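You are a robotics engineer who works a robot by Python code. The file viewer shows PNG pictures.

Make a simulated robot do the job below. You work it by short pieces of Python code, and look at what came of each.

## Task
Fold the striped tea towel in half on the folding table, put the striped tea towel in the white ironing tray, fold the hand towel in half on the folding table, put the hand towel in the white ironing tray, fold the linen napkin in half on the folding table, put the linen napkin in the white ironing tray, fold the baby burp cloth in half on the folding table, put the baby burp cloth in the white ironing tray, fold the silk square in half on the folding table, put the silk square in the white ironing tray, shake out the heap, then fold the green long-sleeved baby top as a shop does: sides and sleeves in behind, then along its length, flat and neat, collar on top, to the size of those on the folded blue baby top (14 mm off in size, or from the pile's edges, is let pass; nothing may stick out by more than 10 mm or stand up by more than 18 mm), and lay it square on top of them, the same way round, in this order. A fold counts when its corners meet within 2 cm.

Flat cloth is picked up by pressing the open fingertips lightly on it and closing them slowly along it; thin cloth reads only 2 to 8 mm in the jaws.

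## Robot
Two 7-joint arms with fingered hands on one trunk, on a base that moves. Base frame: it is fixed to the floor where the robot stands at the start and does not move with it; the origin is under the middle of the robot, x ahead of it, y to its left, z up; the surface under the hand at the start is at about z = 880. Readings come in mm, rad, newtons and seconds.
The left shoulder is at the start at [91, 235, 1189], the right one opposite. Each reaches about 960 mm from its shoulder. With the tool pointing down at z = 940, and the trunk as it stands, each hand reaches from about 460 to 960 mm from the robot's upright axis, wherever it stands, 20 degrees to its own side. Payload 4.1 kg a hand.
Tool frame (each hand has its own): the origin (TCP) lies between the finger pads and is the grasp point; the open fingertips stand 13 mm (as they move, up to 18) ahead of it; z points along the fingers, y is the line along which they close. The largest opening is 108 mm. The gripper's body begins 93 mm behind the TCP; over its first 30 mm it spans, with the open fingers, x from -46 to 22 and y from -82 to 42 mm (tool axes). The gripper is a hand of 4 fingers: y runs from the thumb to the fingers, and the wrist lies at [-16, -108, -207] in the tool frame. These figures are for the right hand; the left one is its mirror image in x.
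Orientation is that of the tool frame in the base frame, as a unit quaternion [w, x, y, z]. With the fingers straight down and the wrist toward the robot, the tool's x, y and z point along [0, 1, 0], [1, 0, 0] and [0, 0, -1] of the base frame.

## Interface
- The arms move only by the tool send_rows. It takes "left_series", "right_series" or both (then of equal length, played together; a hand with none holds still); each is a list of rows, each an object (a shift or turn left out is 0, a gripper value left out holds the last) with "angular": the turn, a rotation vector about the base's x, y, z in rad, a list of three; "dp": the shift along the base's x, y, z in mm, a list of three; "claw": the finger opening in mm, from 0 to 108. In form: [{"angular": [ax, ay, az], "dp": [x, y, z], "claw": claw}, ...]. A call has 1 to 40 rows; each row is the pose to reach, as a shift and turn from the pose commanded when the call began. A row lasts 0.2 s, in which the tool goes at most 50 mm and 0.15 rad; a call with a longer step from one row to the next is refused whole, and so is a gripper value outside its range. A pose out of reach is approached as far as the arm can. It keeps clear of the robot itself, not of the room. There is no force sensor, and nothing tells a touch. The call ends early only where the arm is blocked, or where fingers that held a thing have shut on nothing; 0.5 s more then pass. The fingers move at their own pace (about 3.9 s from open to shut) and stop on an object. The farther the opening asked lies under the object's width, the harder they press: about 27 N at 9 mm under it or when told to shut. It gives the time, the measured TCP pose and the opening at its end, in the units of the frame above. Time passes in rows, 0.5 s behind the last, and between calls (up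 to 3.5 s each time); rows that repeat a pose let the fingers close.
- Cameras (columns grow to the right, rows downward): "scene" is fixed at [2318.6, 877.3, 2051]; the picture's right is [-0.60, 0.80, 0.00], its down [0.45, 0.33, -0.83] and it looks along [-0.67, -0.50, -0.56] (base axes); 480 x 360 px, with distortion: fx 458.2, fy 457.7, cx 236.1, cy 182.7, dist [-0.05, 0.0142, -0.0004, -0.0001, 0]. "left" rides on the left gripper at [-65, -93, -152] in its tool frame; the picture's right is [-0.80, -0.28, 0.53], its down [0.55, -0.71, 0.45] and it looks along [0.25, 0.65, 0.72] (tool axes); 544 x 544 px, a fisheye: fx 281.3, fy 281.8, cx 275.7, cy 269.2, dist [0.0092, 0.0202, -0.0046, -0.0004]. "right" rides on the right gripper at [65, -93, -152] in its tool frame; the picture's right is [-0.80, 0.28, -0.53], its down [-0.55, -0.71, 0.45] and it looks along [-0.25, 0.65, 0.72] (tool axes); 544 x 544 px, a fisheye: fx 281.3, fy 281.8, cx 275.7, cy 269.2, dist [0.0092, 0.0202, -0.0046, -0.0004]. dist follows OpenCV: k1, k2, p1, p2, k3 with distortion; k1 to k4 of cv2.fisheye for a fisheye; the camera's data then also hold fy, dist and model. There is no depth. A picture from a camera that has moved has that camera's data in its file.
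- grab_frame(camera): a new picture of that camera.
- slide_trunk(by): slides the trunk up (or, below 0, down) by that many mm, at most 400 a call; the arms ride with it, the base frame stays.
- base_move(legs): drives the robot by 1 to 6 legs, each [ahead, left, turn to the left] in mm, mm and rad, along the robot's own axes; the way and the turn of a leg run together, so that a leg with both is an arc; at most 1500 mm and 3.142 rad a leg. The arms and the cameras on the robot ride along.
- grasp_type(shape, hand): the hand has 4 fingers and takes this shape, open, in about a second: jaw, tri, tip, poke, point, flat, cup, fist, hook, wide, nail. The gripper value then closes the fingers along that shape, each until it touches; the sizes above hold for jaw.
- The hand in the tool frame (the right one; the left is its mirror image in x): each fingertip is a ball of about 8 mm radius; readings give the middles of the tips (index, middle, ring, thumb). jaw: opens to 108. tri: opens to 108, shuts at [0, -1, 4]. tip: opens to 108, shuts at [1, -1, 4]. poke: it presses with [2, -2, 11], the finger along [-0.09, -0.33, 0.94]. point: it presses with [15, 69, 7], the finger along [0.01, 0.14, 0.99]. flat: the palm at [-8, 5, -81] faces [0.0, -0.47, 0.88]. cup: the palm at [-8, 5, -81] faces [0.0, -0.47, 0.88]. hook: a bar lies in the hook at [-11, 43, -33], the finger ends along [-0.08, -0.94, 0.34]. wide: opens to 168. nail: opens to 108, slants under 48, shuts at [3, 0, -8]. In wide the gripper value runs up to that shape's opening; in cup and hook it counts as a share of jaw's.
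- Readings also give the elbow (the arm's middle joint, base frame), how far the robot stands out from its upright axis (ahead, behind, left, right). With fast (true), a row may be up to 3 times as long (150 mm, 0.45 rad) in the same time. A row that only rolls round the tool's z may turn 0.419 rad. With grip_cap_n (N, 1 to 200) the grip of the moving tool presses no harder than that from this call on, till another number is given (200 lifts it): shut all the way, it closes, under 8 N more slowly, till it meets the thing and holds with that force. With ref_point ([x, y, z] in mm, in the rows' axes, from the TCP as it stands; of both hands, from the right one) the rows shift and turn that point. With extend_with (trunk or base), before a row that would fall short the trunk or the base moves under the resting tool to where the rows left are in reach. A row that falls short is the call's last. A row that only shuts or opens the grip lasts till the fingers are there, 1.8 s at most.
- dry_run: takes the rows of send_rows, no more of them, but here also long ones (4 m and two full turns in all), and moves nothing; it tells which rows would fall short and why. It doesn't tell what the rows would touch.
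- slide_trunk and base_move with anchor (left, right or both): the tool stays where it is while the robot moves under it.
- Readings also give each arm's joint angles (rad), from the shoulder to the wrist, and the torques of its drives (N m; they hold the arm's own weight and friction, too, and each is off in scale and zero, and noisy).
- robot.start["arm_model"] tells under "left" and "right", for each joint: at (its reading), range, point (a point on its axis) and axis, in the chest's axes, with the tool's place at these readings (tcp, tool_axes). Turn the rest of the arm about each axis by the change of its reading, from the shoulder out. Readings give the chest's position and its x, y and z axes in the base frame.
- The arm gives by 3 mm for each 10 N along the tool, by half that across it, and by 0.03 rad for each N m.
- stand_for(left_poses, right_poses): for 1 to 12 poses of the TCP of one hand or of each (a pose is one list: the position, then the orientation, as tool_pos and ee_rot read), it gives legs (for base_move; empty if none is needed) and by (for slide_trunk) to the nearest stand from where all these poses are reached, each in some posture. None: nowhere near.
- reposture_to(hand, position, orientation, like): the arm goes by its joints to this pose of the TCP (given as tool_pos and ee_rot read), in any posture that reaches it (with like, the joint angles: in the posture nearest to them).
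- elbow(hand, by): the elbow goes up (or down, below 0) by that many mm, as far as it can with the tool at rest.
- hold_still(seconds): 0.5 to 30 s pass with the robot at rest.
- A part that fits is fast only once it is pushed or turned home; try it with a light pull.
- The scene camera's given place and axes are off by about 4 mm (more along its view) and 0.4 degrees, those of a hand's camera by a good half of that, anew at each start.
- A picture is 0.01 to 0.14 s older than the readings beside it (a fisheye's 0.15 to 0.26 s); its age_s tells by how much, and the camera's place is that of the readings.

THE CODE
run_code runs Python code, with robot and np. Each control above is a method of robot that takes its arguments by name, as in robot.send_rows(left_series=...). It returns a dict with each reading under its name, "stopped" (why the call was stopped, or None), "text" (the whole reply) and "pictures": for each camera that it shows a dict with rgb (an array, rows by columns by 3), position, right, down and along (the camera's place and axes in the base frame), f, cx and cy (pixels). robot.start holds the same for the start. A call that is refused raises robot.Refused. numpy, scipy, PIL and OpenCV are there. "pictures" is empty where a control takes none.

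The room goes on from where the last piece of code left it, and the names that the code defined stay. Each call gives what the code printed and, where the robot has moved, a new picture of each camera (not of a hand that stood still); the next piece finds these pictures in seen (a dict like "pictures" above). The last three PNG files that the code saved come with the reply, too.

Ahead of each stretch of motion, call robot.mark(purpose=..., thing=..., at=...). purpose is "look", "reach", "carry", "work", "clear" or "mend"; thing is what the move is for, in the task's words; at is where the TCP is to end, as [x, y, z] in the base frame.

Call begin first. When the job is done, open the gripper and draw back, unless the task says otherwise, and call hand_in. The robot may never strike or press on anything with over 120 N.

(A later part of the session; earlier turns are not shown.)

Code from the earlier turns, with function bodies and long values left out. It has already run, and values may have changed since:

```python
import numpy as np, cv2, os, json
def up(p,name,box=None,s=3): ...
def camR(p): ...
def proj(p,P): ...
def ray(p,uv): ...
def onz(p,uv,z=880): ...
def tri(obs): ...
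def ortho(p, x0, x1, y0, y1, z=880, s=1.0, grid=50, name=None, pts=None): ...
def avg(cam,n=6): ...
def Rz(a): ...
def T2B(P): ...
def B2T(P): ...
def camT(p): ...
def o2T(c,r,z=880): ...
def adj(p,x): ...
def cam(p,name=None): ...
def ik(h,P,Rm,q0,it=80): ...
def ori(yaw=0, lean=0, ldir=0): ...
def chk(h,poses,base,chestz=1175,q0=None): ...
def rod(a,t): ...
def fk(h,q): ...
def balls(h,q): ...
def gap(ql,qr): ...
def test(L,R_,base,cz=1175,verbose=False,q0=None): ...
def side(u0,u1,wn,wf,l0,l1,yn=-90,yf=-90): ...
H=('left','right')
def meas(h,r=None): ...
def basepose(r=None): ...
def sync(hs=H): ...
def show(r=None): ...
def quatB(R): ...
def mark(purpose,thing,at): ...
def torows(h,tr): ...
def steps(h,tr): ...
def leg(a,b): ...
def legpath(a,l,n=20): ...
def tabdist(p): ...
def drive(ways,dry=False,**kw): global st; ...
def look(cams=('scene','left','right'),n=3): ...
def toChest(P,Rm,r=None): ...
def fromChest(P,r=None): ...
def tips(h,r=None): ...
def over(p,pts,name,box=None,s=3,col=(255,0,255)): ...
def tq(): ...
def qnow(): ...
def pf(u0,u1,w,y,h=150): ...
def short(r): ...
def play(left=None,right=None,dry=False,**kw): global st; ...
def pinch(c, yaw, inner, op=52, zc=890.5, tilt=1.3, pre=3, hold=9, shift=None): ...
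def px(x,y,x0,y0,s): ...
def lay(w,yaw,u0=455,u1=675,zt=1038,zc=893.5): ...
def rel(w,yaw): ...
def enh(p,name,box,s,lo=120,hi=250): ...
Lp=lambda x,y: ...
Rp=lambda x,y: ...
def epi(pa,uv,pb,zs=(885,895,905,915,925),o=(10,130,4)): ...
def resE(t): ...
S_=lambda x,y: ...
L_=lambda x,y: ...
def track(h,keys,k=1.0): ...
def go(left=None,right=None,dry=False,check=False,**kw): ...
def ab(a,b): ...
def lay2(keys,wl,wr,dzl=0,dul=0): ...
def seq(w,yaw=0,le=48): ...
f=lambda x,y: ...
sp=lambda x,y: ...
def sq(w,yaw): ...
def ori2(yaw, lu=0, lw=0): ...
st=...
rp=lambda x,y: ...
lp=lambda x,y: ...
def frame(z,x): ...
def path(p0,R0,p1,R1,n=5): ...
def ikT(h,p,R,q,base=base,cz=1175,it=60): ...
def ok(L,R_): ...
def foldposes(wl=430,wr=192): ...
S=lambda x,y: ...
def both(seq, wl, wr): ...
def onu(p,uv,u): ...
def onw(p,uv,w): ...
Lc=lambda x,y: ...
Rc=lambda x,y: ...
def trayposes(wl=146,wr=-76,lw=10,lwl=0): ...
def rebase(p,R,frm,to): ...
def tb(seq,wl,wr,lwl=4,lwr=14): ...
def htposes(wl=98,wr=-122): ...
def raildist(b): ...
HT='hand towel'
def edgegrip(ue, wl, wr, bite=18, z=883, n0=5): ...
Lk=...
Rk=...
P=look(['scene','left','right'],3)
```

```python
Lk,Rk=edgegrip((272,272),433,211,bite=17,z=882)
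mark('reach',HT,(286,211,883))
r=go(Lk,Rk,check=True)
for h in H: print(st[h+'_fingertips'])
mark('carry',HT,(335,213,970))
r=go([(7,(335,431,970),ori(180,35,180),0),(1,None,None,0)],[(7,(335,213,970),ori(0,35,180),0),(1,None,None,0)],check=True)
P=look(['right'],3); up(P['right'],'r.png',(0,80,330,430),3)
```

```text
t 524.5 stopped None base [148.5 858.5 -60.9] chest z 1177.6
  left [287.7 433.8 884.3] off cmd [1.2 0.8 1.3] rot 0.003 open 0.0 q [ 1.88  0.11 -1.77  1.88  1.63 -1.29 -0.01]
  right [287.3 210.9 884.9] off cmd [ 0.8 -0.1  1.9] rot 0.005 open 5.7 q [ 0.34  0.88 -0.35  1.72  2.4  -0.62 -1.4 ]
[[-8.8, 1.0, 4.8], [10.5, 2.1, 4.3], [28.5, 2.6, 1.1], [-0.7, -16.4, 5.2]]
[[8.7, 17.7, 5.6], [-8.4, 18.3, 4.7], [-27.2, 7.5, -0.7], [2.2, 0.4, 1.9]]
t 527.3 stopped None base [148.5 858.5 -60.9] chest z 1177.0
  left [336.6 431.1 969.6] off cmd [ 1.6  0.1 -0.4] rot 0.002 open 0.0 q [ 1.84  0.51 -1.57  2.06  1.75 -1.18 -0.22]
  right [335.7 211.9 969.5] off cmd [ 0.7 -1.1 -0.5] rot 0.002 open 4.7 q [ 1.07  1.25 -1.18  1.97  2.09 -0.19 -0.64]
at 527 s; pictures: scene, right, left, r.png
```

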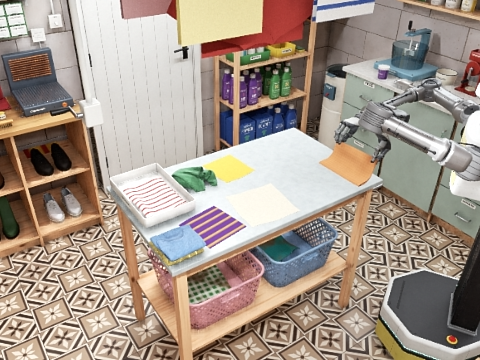

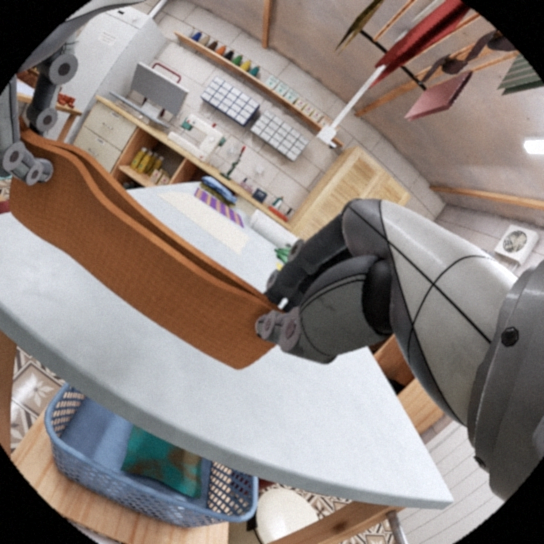

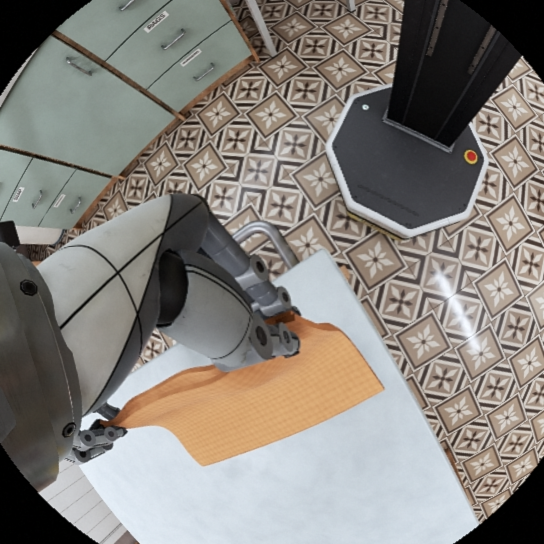

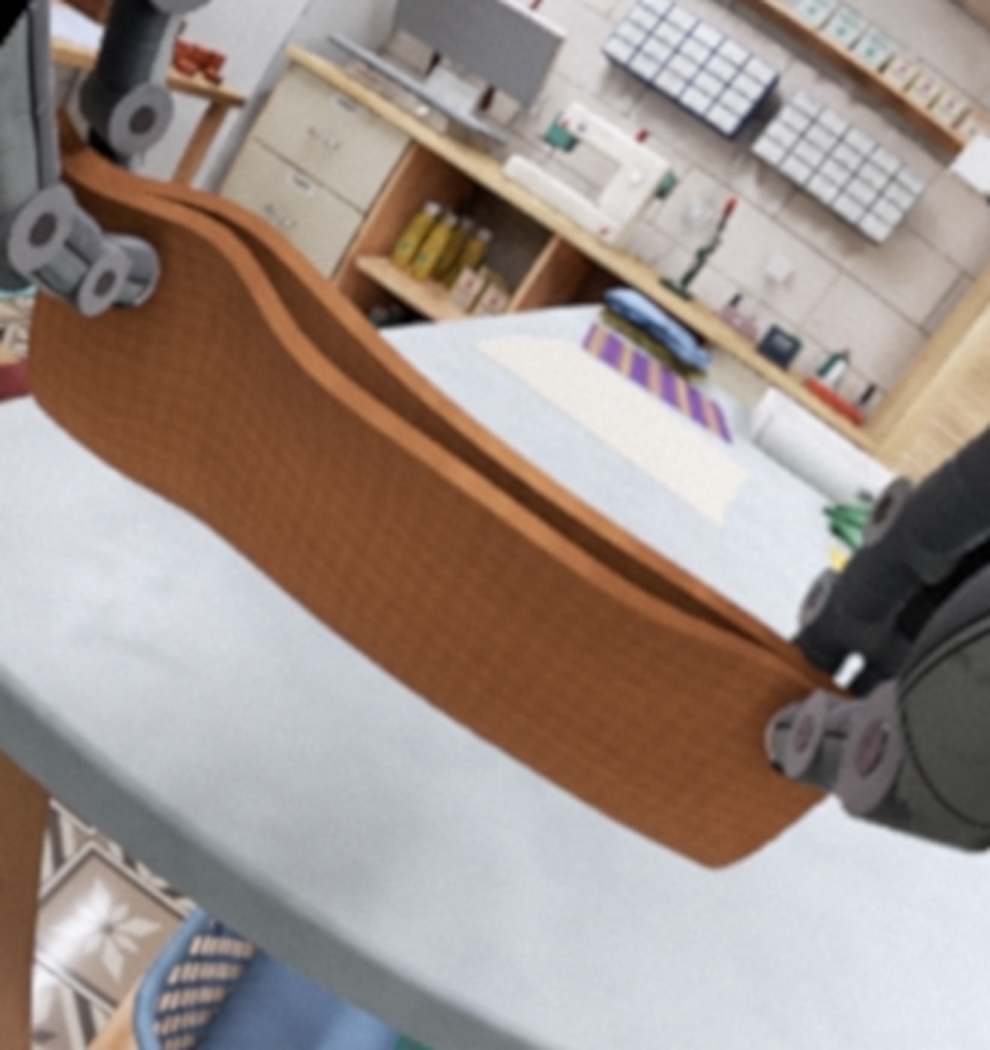

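```python
BT=(1178,798,-65); b=basepose()
pL,RL=rebase((1315,142,1122),ori2(180,-14,4),BT,b); pR,RR=rebase((1315,-74,1122),ori2(0,-14,14),BT,b); print(pL,pR)
mark('carry',HT,(1315,-74,1122))
Lk=[(7,(375,415,1090),ori(180,18,180),0),(13,pL,RL,0)]
Rk=[(7,(375,199,1090),ori(0,18,180),0),(13,pR,RR,0)]
r=go(Lk,Rk,check=True)
if r and not r['stopped']:
    drive([BT])
    P=look(['scene','left','right'],2)
    ortho(P['left'],1100,1480,-230,480,932,1.4,50,'o.png'); ortho(P['right'],1100,1480,-230,480,932,1.4,50,'o2.png')
```

```text
[ 332.53641077  214.09399329 1122.        ] [ 348.15036443   -1.34092601 1122.        ]
t 531.8 stopped None base [148.5 858.5 -60.9] chest z 1176.0
  left [ 333.3  214.  1121.4] off cmd [ 0.8 -0.1 -0.6] rot 0.005 open 0.0 q [ 1.88  0.27 -1.24  1.01  2.07 -1.42 -0.89]
  right [ 349.5   -2.2 1121.5] off cmd [ 1.3 -0.9 -0.5] rot 0.007 open 4.7 q [ 1.58  0.95 -1.25  1.04  2.17 -0.94 -0.91]
leg [ 5.2252e+02  8.8939e+02 -7.0000e-02] least distance to the table 322.0
t 538.1 stopped None base [1186.   806.4  -64.1] chest z 1176.0
  left [1325.8  146.5 1121.3] off cmd [0. 0. 0.] rot 0.000 open 0.0 q [ 1.88  0.27 -1.24  1.01  2.07 -1.42 -0.89]
  right [1327.4  -70.4 1121.2] off cmd [0. 0. 0.] rot 0.000 open 4.7 q [ 1.58  0.95 -1.25  1.04  2.17 -0.94 -0.91]
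at 539 s; pictures: scene, right, left, o.png, o2.png
```

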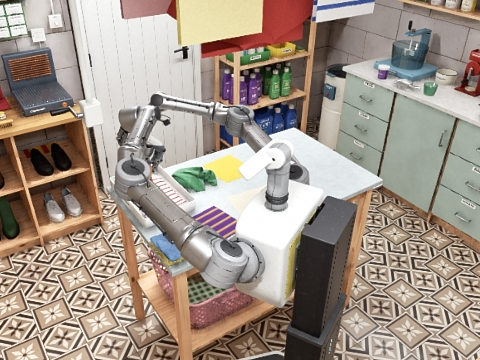

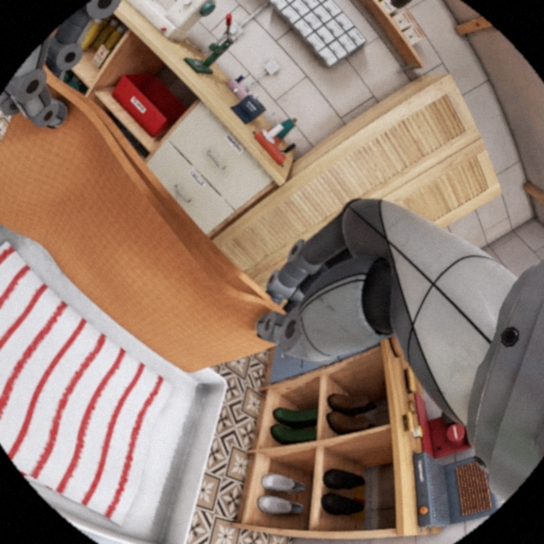

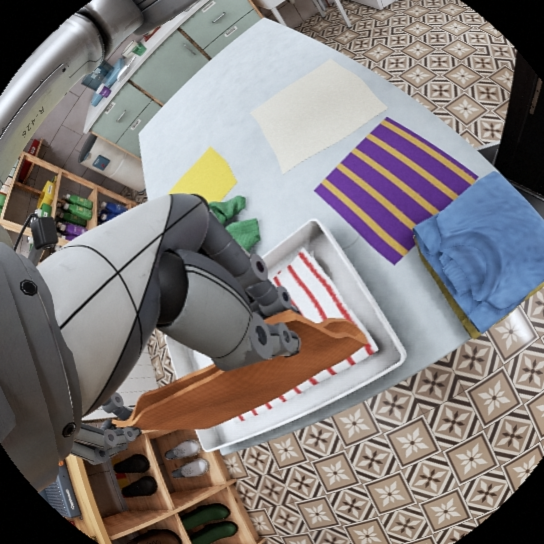

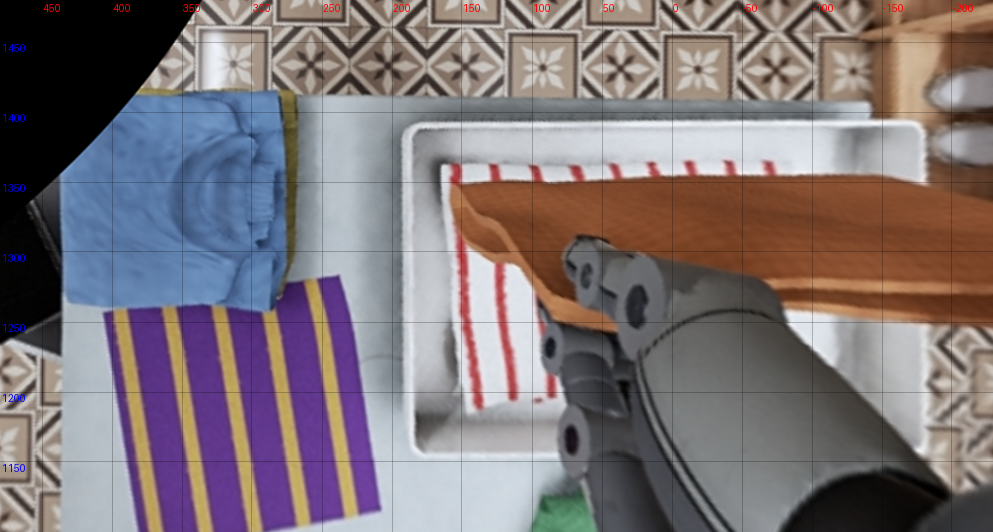

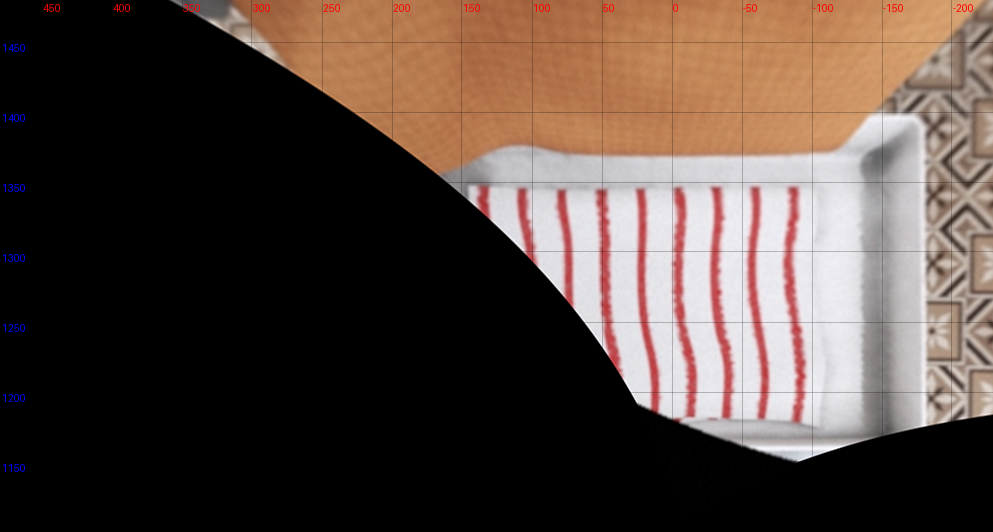

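```python
Lk,Rk=tb([(4,1351,1072,14),(2,1353,1050,14),(5,1298,986,14),(4,1246,935,9),(3,1230,917,5),(1,1230,917,5)],139,-81)
mark('carry',HT,(1230,-81,917))
r=go(Lk,Rk,check=True)
P=look(['left','right'],2)
ortho(P['left'],1130,1440,-200,230,895,2.2,50,'o.png'); up(P['right'],'r.png',(0,0,400,500),2)
```

```text
t 543.9 stopped None base [1185.9  806.4  -64.1] chest z 1176.1
  left [1230.2  139.5  916.6] off cmd [ 0.2  0.5 -0.4] rot 0.005 open 0.0 q [ 1.6   0.08 -1.32  1.01  1.95 -1.08 -0.92]
  right [1230.1  -79.7  916.7] off cmd [ 0.1  1.3 -0.3] rot 0.007 open 4.7 q [ 1.3   1.   -1.31  1.12  2.1  -0.79 -1.06]
at 544 s; pictures: scene, right, left, o.png, r.png
```

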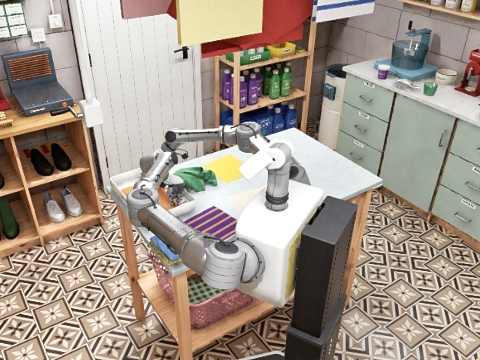

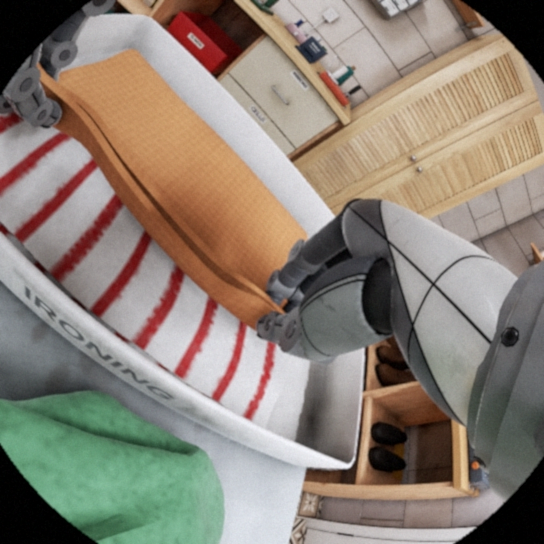

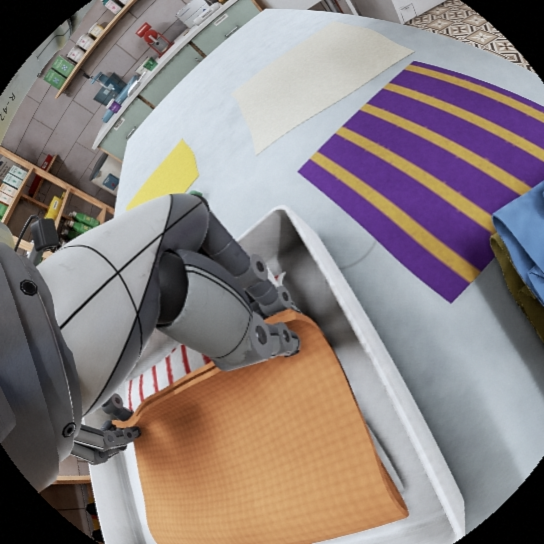

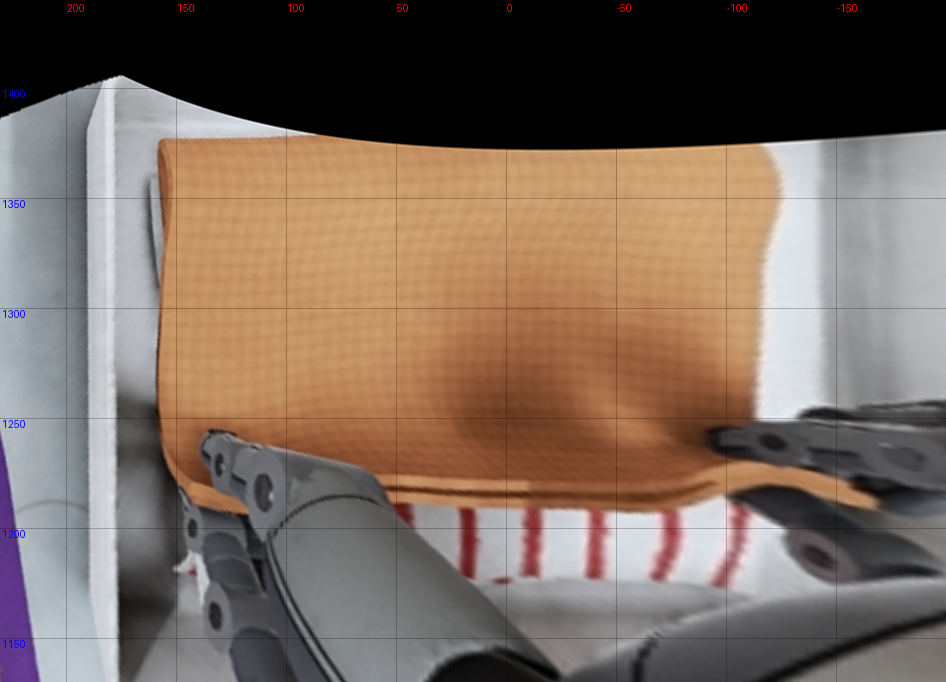

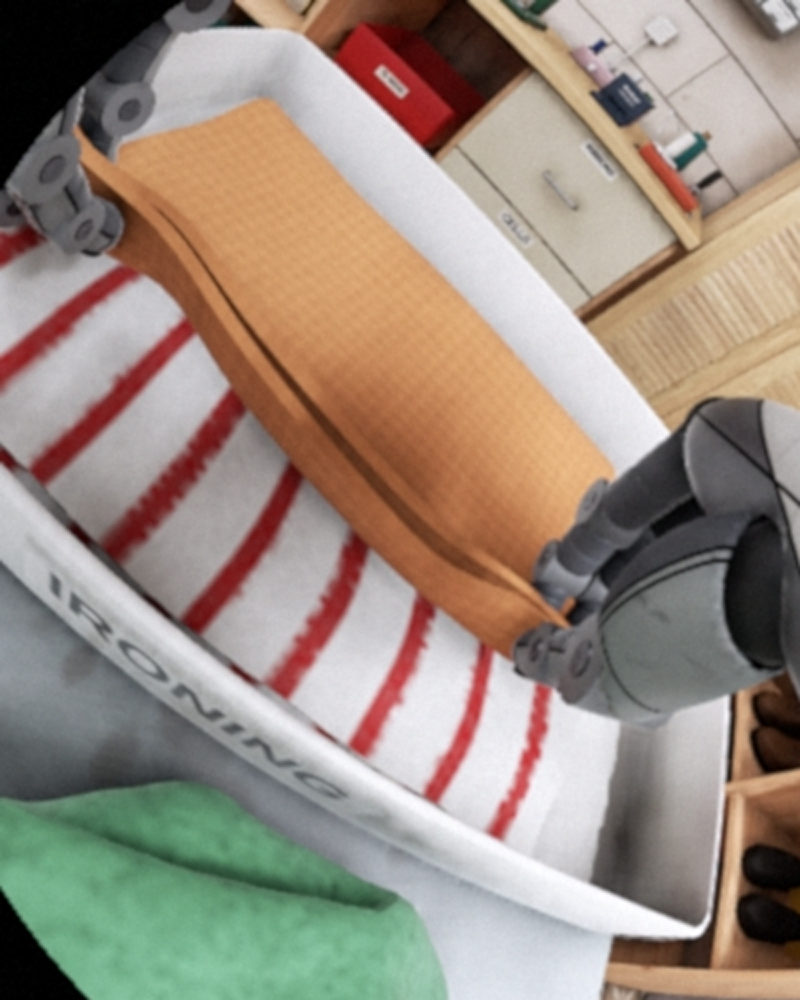

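```python
mark('clear',HT,(1205,-70,1020))
Lk=[(1,None,None,16),(2,None,None,16),(3,(1222,140,938),None,16),(3,(1210,141,985),None,16),(3,(1185,145,1020),ori2(180,-5,2),14),(1,None,None,14)]
Rk=[(1,None,None,18),(2,None,None,18),(3,(1222,-81,938),None,18),(3,(1212,-78,985),None,16),(3,(1205,-62,1020),ori2(0,0,8),14),(1,None,None,14)]
r=go(Lk,Rk,check=True)
P=look(['scene','left','right'],4); PHT=P
ortho(P['left'],1130,1440,-200,230,897,2.2,50,'o.png'); ortho(P['left'],700,1320,-200,500,881,1.4,50,'o2.png'); up(P['right'],'r.png',(0,60,400,500),2.2)
q0={'left':np.array(st['left_joint angles']),'right':np.array(st['right_joint angles'])}
def npposes(wl=430,wr=232):
    seq=[((825,950),0),((825,891),0),((560,891),0),((312,891),0),((250,902),55),((295,881),55),((330,1000),30),((268,1130),10),((268,1065),10),((365,1060),10),((490,960),0),((420,1000),12),((325,908),42)]
    return [((p[0],wl,p[1]),ori(180,l,180)) for p,l in seq],[((p[0],wr,p[1]),ori(0,l,180)) for p,l in seq]
NL,NR=npposes()
for b in [(200,860,-60),(250,860,-60),(250,830,-65),(300,830,-65),(300,830,-70),(350,820,-70),(200,830,-55),(250,820,-58)]:
    print(b,test(NL,None,b,q0=q0)[:2],test(None,NR,b,q0=q0)[:2],test(NL,NR,b,q0=q0)[2])
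```

```text
t 547.6 stopped None base [1185.9  806.4  -64.1] chest z 1176.5
  left [1184.2  145.8 1020. ] off cmd [-0.8  0.8  0. ] rot 0.005 open 15.3 q [ 1.76  0.03 -1.22  0.93  2.02 -1.22 -0.84]
  right [1204.7  -61.  1020.4] off cmd [-0.3  1.   0.4] rot 0.003 open 14.3 q [ 1.47  1.08 -1.34  1.15  2.11 -1.04 -0.91]
(200, 860, -60) (0, np.float64(0.31)) (1761, np.float64(0.02)) -54
(250, 860, -60) (0, np.float64(0.19)) (53, np.float64(0.35)) 89
(250, 830, -65) (0, np.float64(0.28)) (1742, np.float64(0.02)) -34
(300, 830, -65) (0, np.float64(0.17)) (1752, np.float64(0.02)) -32
(300, 830, -70) (0, np.float64(0.21)) (1731, np.float64(0.02)) -34
(350, 820, -70) (0, np.float64(0.13)) (0, np.float64(0.33)) 91
(200, 830, -55) (0, np.float64(0.25)) (56, np.float64(0.23)) 91
(250, 820, -58) (0, np.float64(0.19)) (1761, np.float64(0.02)) -30
at 548 s; pictures: scene, right, left, o.png, o2.png, r.png
```

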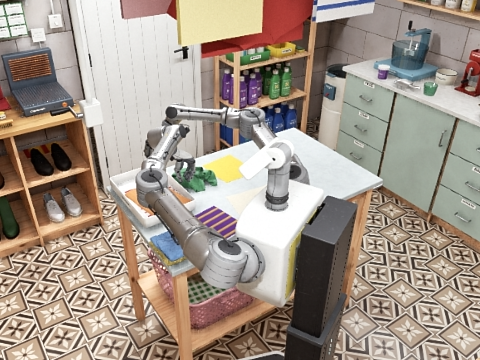

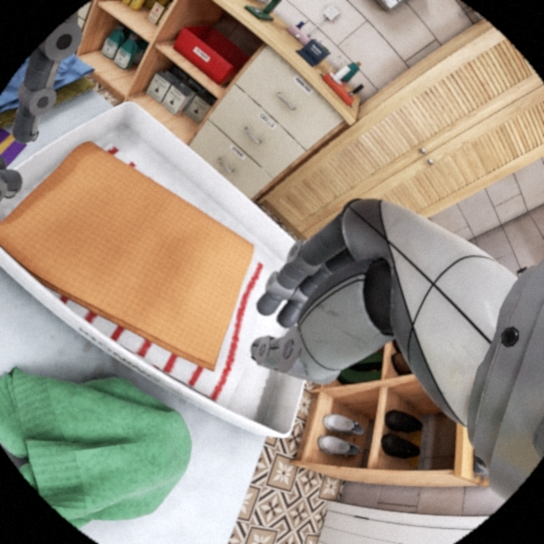

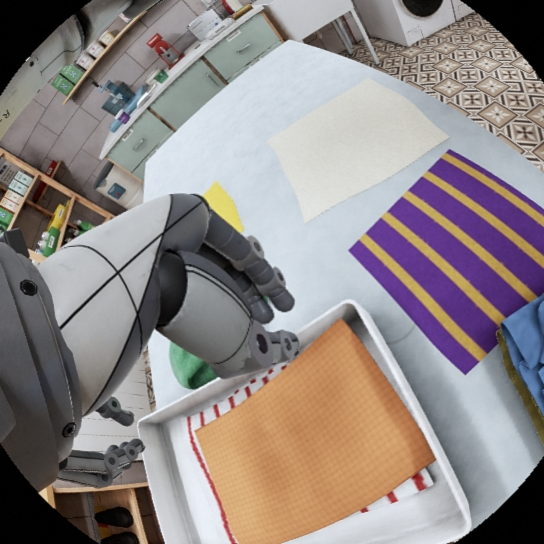

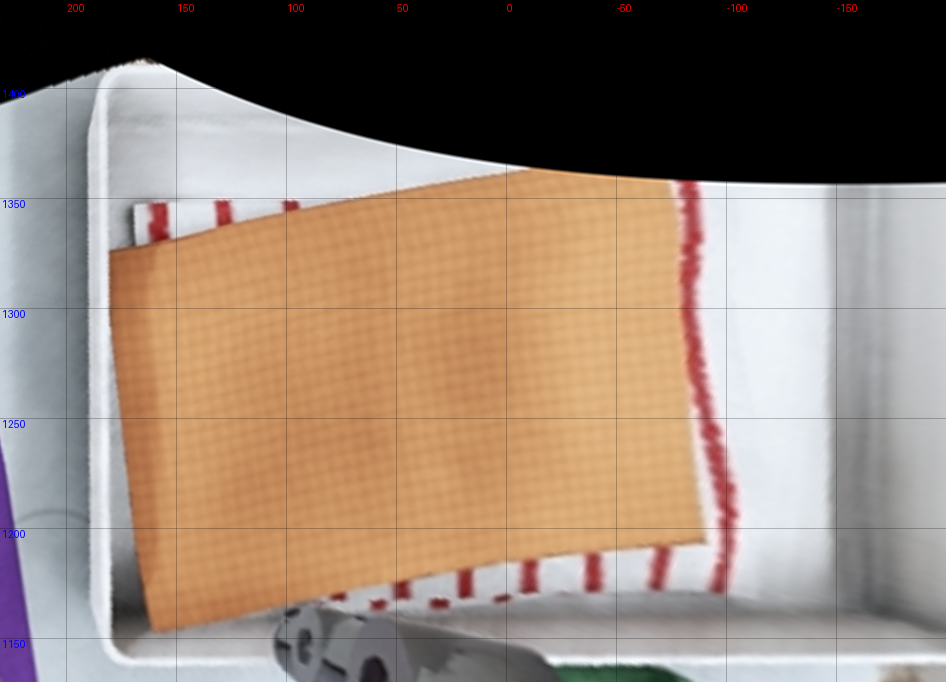

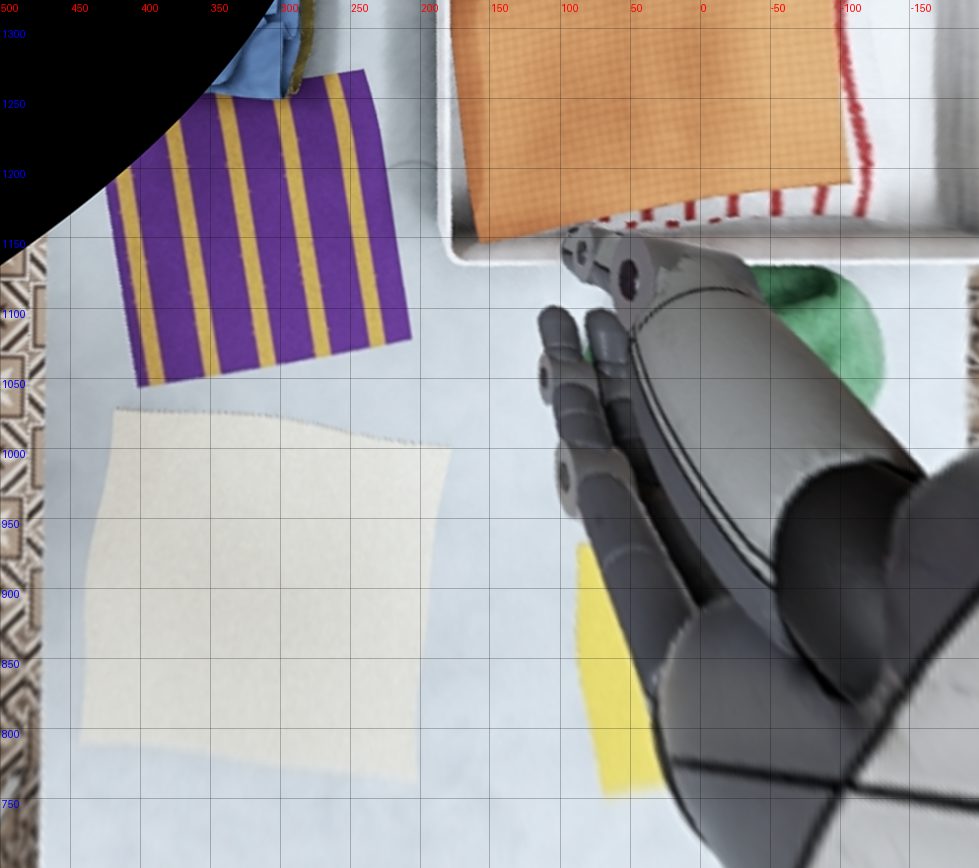

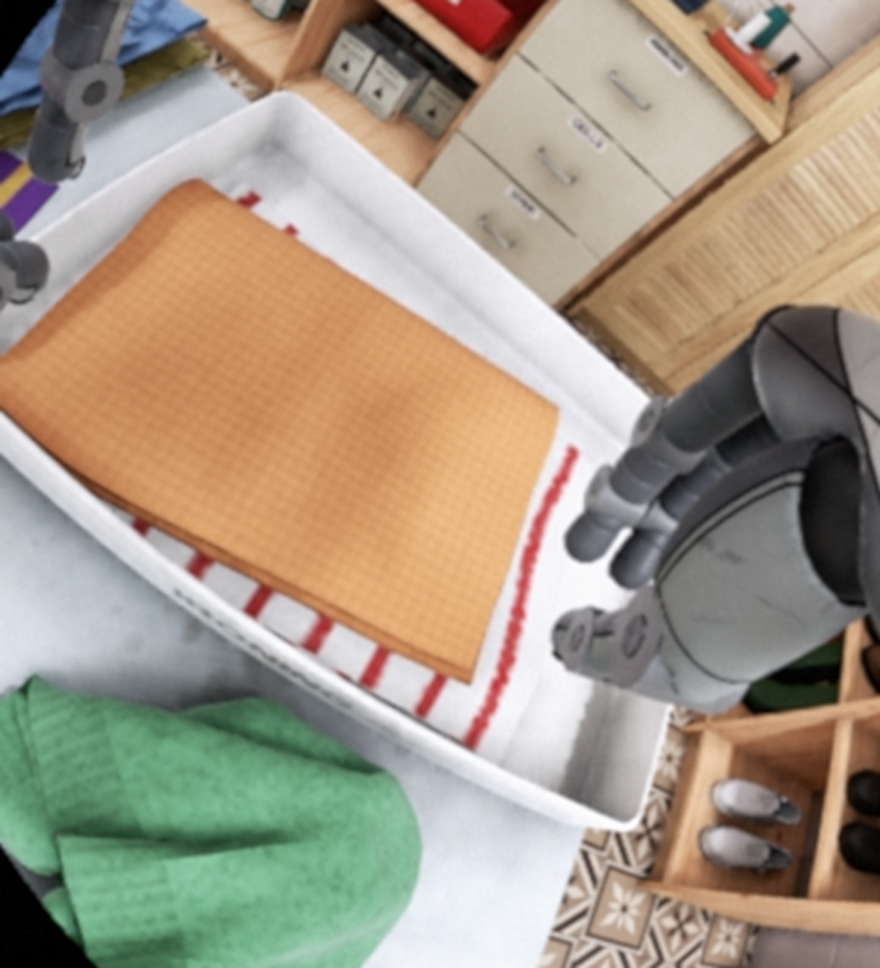

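```python
def sim(h,poses,b,q,sub=3):
    ps=[poses[0]]
    for a,c in zip(poses[:-1],poses[1:]): ps+=path(a[0],a[1],c[0],c[1],sub)
    return test(ps if h=='left' else None,ps if h=='right' else None,b,q0={h:q})[:2]
qL=np.array([1.47,0.76,-1.36,2.04,1.94,-0.92,-0.66]); qR=np.array([1.3,1.06,-1.31,1.9,1.51,-0.78,0.05])
NL,NR=npposes()
for i in (0,1): NL[i]=((836,417,NL[i][0][2]),NL[i][1]); NR[i]=((810,232,NR[i][0][2]),NR[i][1])
for b in [(250,820,-62),(280,820,-62),(280,800,-65),(300,800,-68),(320,800,-68),(320,810,-72),(350,810,-72),(280,800,-58)]:
    print(b,sim('left',NL,b,qL),sim('right',NR,b,qR))
```

```text
(250, 820, -62) (0, np.float64(0.25)) (25, np.float64(0.25))
(280, 820, -62) (0, np.float64(0.18)) (0, np.float64(0.25))
(280, 800, -65) (0, np.float64(0.17)) (0, np.float64(0.21))
(300, 800, -68) (0, np.float64(0.13)) (0, np.float64(0.24))
(320, 800, -68) (0, np.float64(0.13)) (0, np.float64(0.24))
(320, 810, -72) (0, np.float64(0.1)) (0, np.float64(0.21))
(350, 810, -72) (0, np.float64(0.11)) (0, np.float64(0.32))
(280, 800, -58) (0, np.float64(0.12)) (0, np.float64(0.15))
at 548 s; pictures: none, as the robot has not moved
```

```python
NP='linen napkin'
mark('reach',NP,(810,232,945))
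drive([(280,824,-62)])
if not st['stopped']:
    Lk=[(8,(560,320,1000),ori(180,0,180),14),(9,(836,415,945),None,14),(1,None,None,14)]; Rk=[(8,(560,120,1000),ori(0,0,180),14),(9,(810,232,945),None,14),(1,None,None,14)]
    r=go(Lk,Rk,check=True)
    P=look(['scene','left','right'],3)
    ortho(P['left'],700,1100,100,520,881,2,50,'o.png'); ortho(P['right'],700,1100,100,520,881,2,50,'o2.png')
```

```text
leg [-4.2617e+02 -7.9967e+02  4.0000e-02] least distance to the table 332.0
t 552.8 stopped None base [264.8 822.3 -61.7] chest z 1176.5
  left [ 298.5  165.6 1020.1] off cmd [0. 0. 0.] rot 0.000 open 15.3 q [ 1.76  0.03 -1.22  0.93  2.02 -1.22 -0.84]
  right [ 328.6  -40.6 1020.2] off cmd [0. 0. 0.] rot 0.000 open 14.3 q [ 1.47  1.08 -1.34  1.15  2.11 -1.04 -0.91]
t 557.6 stopped None base [264.9 822.3 -61.7] chest z 1177.2
  left [836.3 415.  945.1] off cmd [0.3 0.  0.1] rot 0.005 open 15.3 q [ 1.25  1.11 -1.14  1.43  2.22 -1.52 -1.51]
  right [816.3 231.4 944.8] off cmd [ 6.3 -0.6 -0.2] rot 0.005 open 14.3 q [ 1.66 -0.07 -1.33  0.38  1.86 -0.91 -0.41]
at 558 s; pictures: scene, right, left, o.png, o2.png
```

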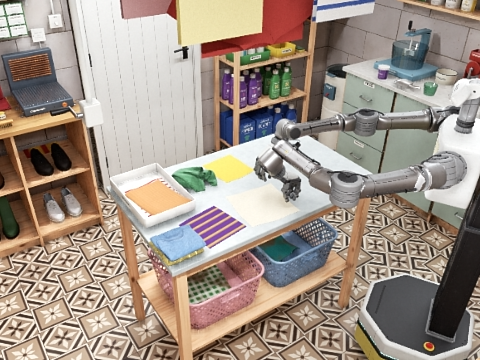

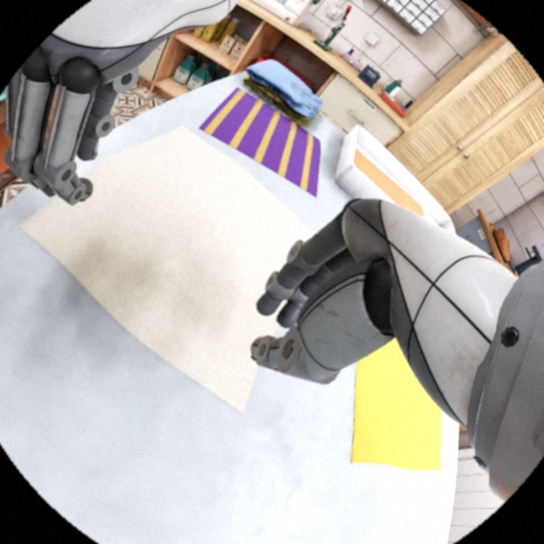

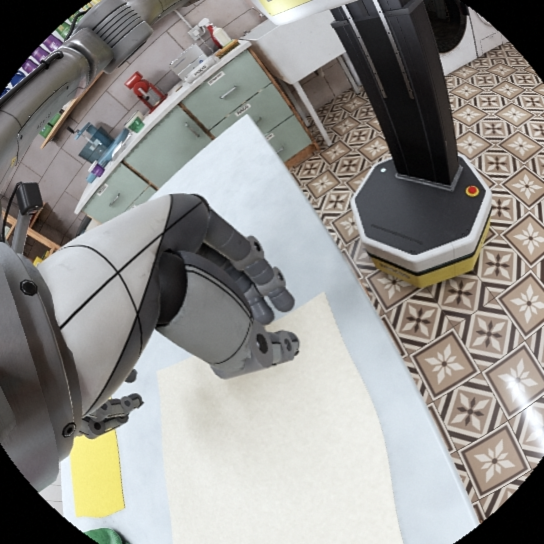

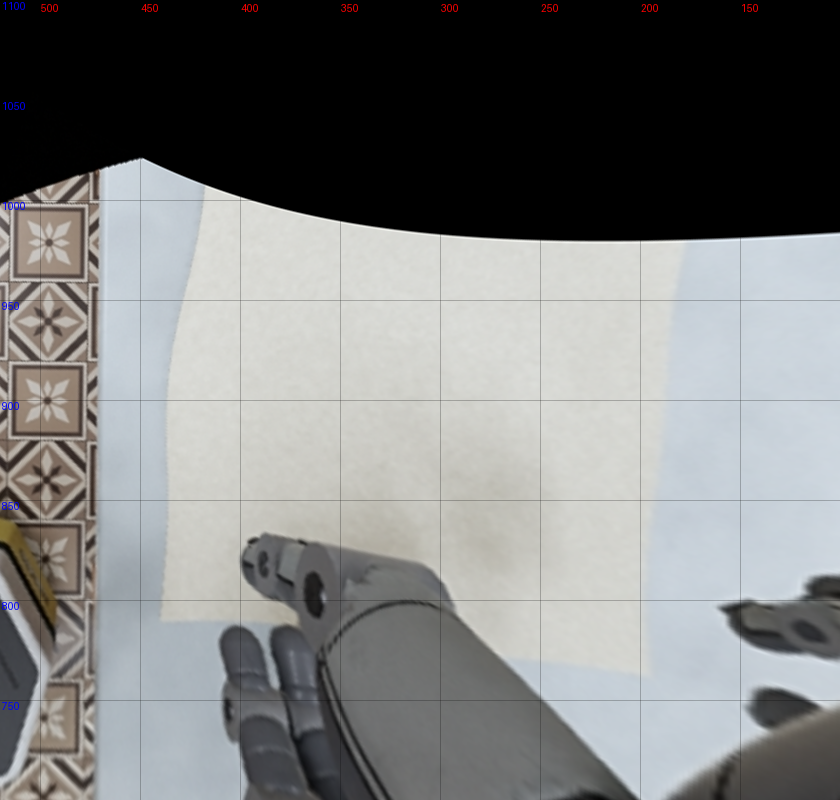

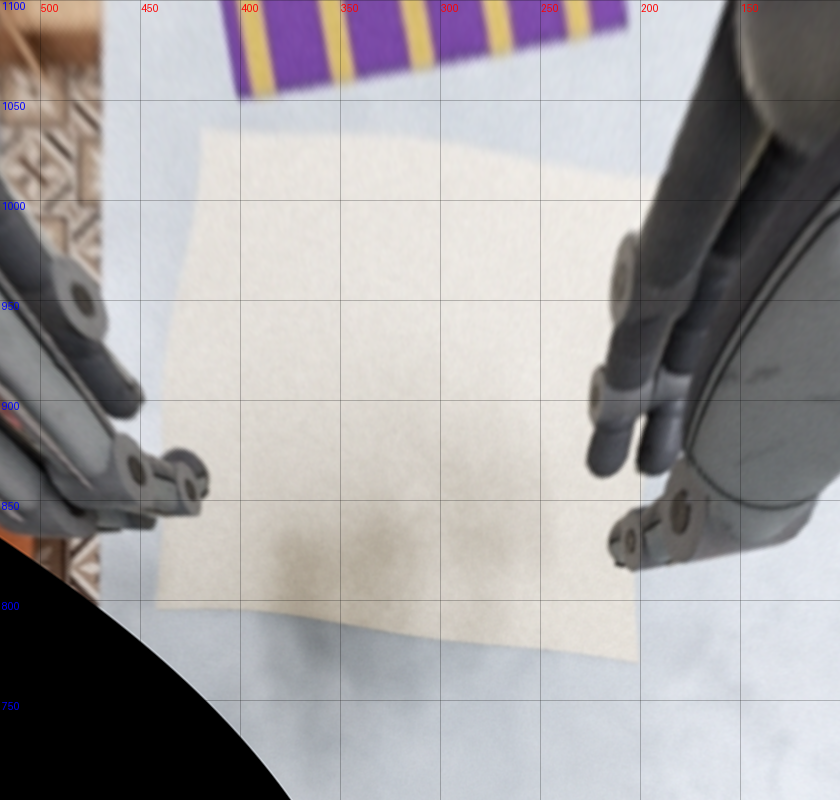

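```python
print(np.round(onz(P['left'],(247,113),880)),np.round(onz(P['left'],(80,210),880)))
sync()
mark('reach',NP,(250,220,902))
Lk=[(4,(830,415,897),None,14),(2,(830,415,891),None,14),(1,None,None,14),(5,(720,415,891),None,14),(10,(400,415,891),None,14),(5,(311,415,891),None,14),(1,None,None,14),(2,(309,415,912),None,14),(8,(250,418,902),ori(180,55,180),34),(1,None,None,34)]
Rk=[(4,(804,228,897),None,14),(2,(804,228,891),None,14),(1,None,None,14),(5,(703,227,891),None,14),(10,(398,226,891),None,14),(5,(311,226,891),None,14),(1,None,None,14),(2,(309,226,912),None,14),(8,(250,218,902),ori(0,55,180),34),(1,None,None,34)]
print(ok(Lk,Rk))
```

```text
[289. 477. 880.] [-582. -635.  880.]
left hand would fall short: row 38, 39 (row 38: the arm would meet the robot's body; short by 3.0 mm and 0.122 rad; no clear posture reaches the last pose from here; it does with the base -71.0 mm ahead and -71.0 to the left and t
at 558 s; pictures: scene
```

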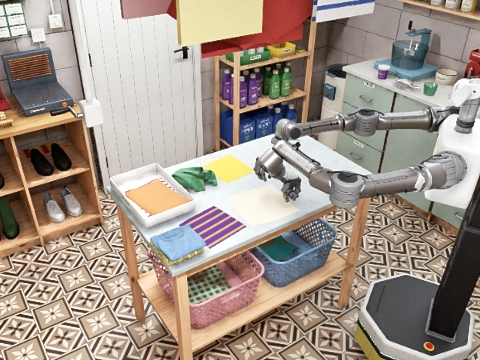

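```python
for l,u in [(50,250),(46,250),(50,260)]:
    print(l,u,ok(Lk[:8]+[(8,(u,418,902),ori(180,l,180),34),(3,(292,418,880),None,34)],Rk+[(2,(292,218,880),None,34)])[:100])
r=go(Lk[:5],Rk[:5],check=True)
P=look(['left','right'],3)
ortho(P['left'],250,650,100,520,881,2,50,'o.png'); ortho(P['right'],250,650,100,520,881,2,50,'o2.png')
```

```text
50 250 OK
46 250 OK
50 260 OK
t 562.6 stopped None base [264.9 822.3 -61.7] chest z 1172.5
  left [398.  414.7 892.7] off cmd [-2.  -0.3  1.7] rot 0.003 open 15.4 q [ 1.38  0.65 -1.4   2.15  1.64 -0.85 -0.39]
  right [393.2 227.8 894. ] off cmd [-4.8  1.8  3. ] rot 0.004 open 13.4 q [ 1.24  1.22 -1.44  2.13  1.32 -0.64  0.18]
at 563 s; pictures: scene, right, left, o.png, o2.png
```

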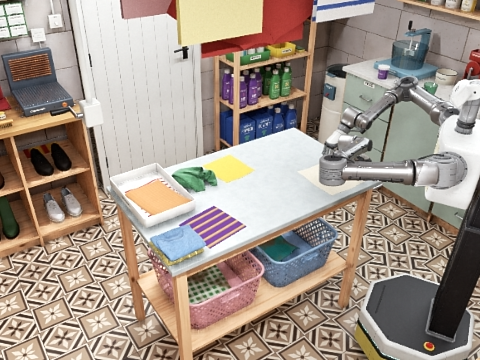

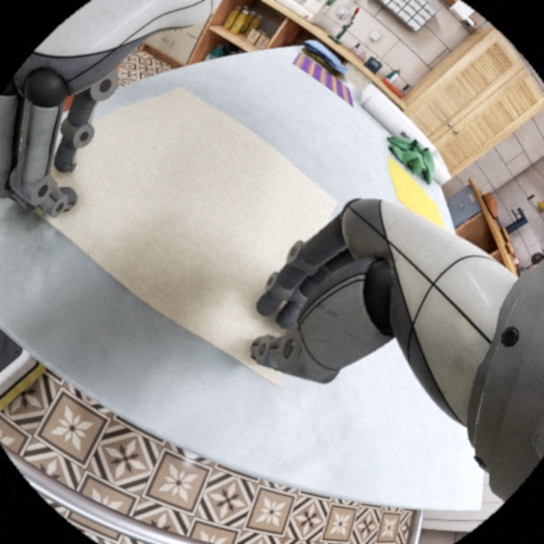

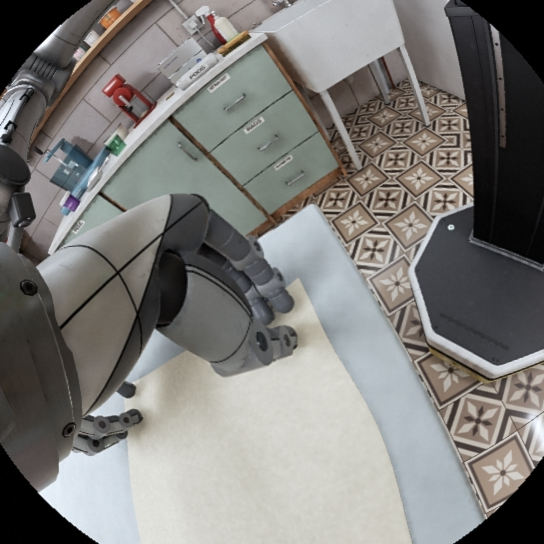

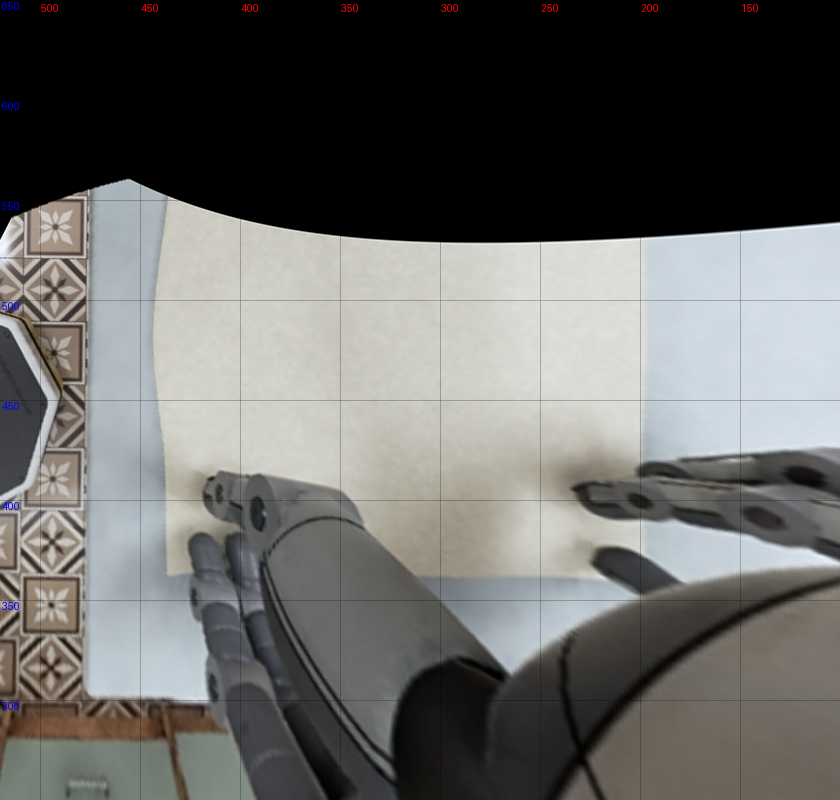

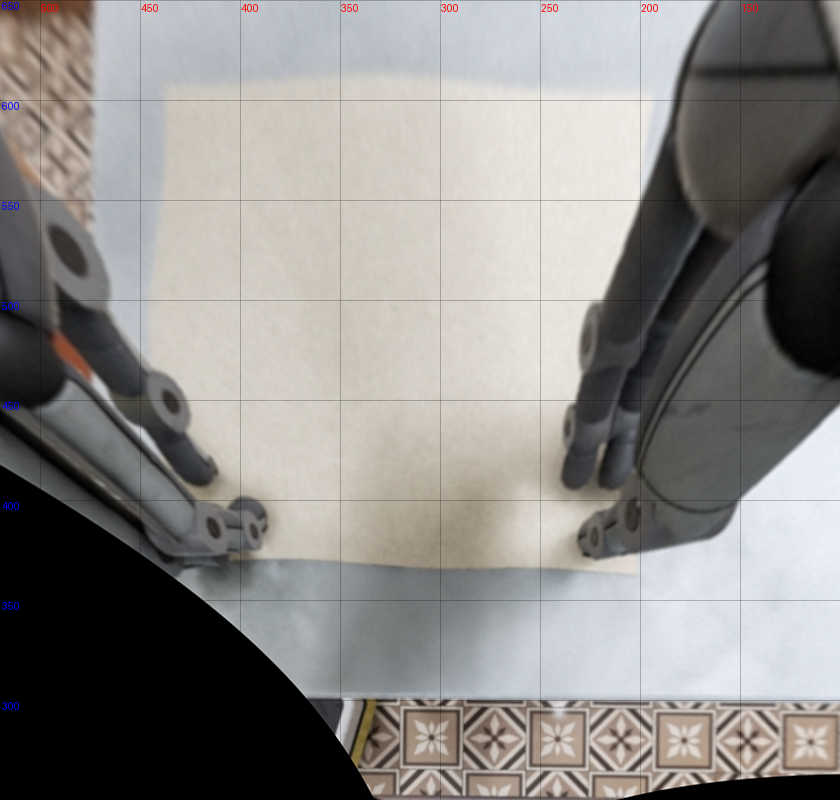

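```python
Lk=[(5,(310,415,891),None,14),(1,None,None,14),(2,(308,415,912),None,14),(8,(252,418,902),ori(180,50,180),34),(1,None,None,34)]
Rk=[(5,(312,226,891),None,14),(1,None,None,14),(2,(310,226,912),None,14),(8,(255,217,902),ori(0,55,180),34),(1,None,None,34)]
r=go(Lk,Rk,check=True)
P=look(['scene','left','right'],3)
ortho(P['left'],230,560,100,500,881,2.4,50,'o.png'); up(P['right'],'r.png',(0,120,330,470),3)
```

```text
t 567.7 stopped None base [264.9 822.3 -61.7] chest z 1177.0
  left [252.2 418.  901.1] off cmd [ 0.2  0.  -0.9] rot 0.004 open 33.4 q [ 1.69 -0.14 -1.44  1.7   1.54 -1.61  0.1 ]
  right [249.5 218.1 902.7] off cmd [-5.5  1.1  0.7] rot 0.006 open 34.4 q [-0.    1.13 -0.11  1.85  2.71 -0.77 -1.58]
at 568 s; pictures: scene, right, left, o.png, r.png
```

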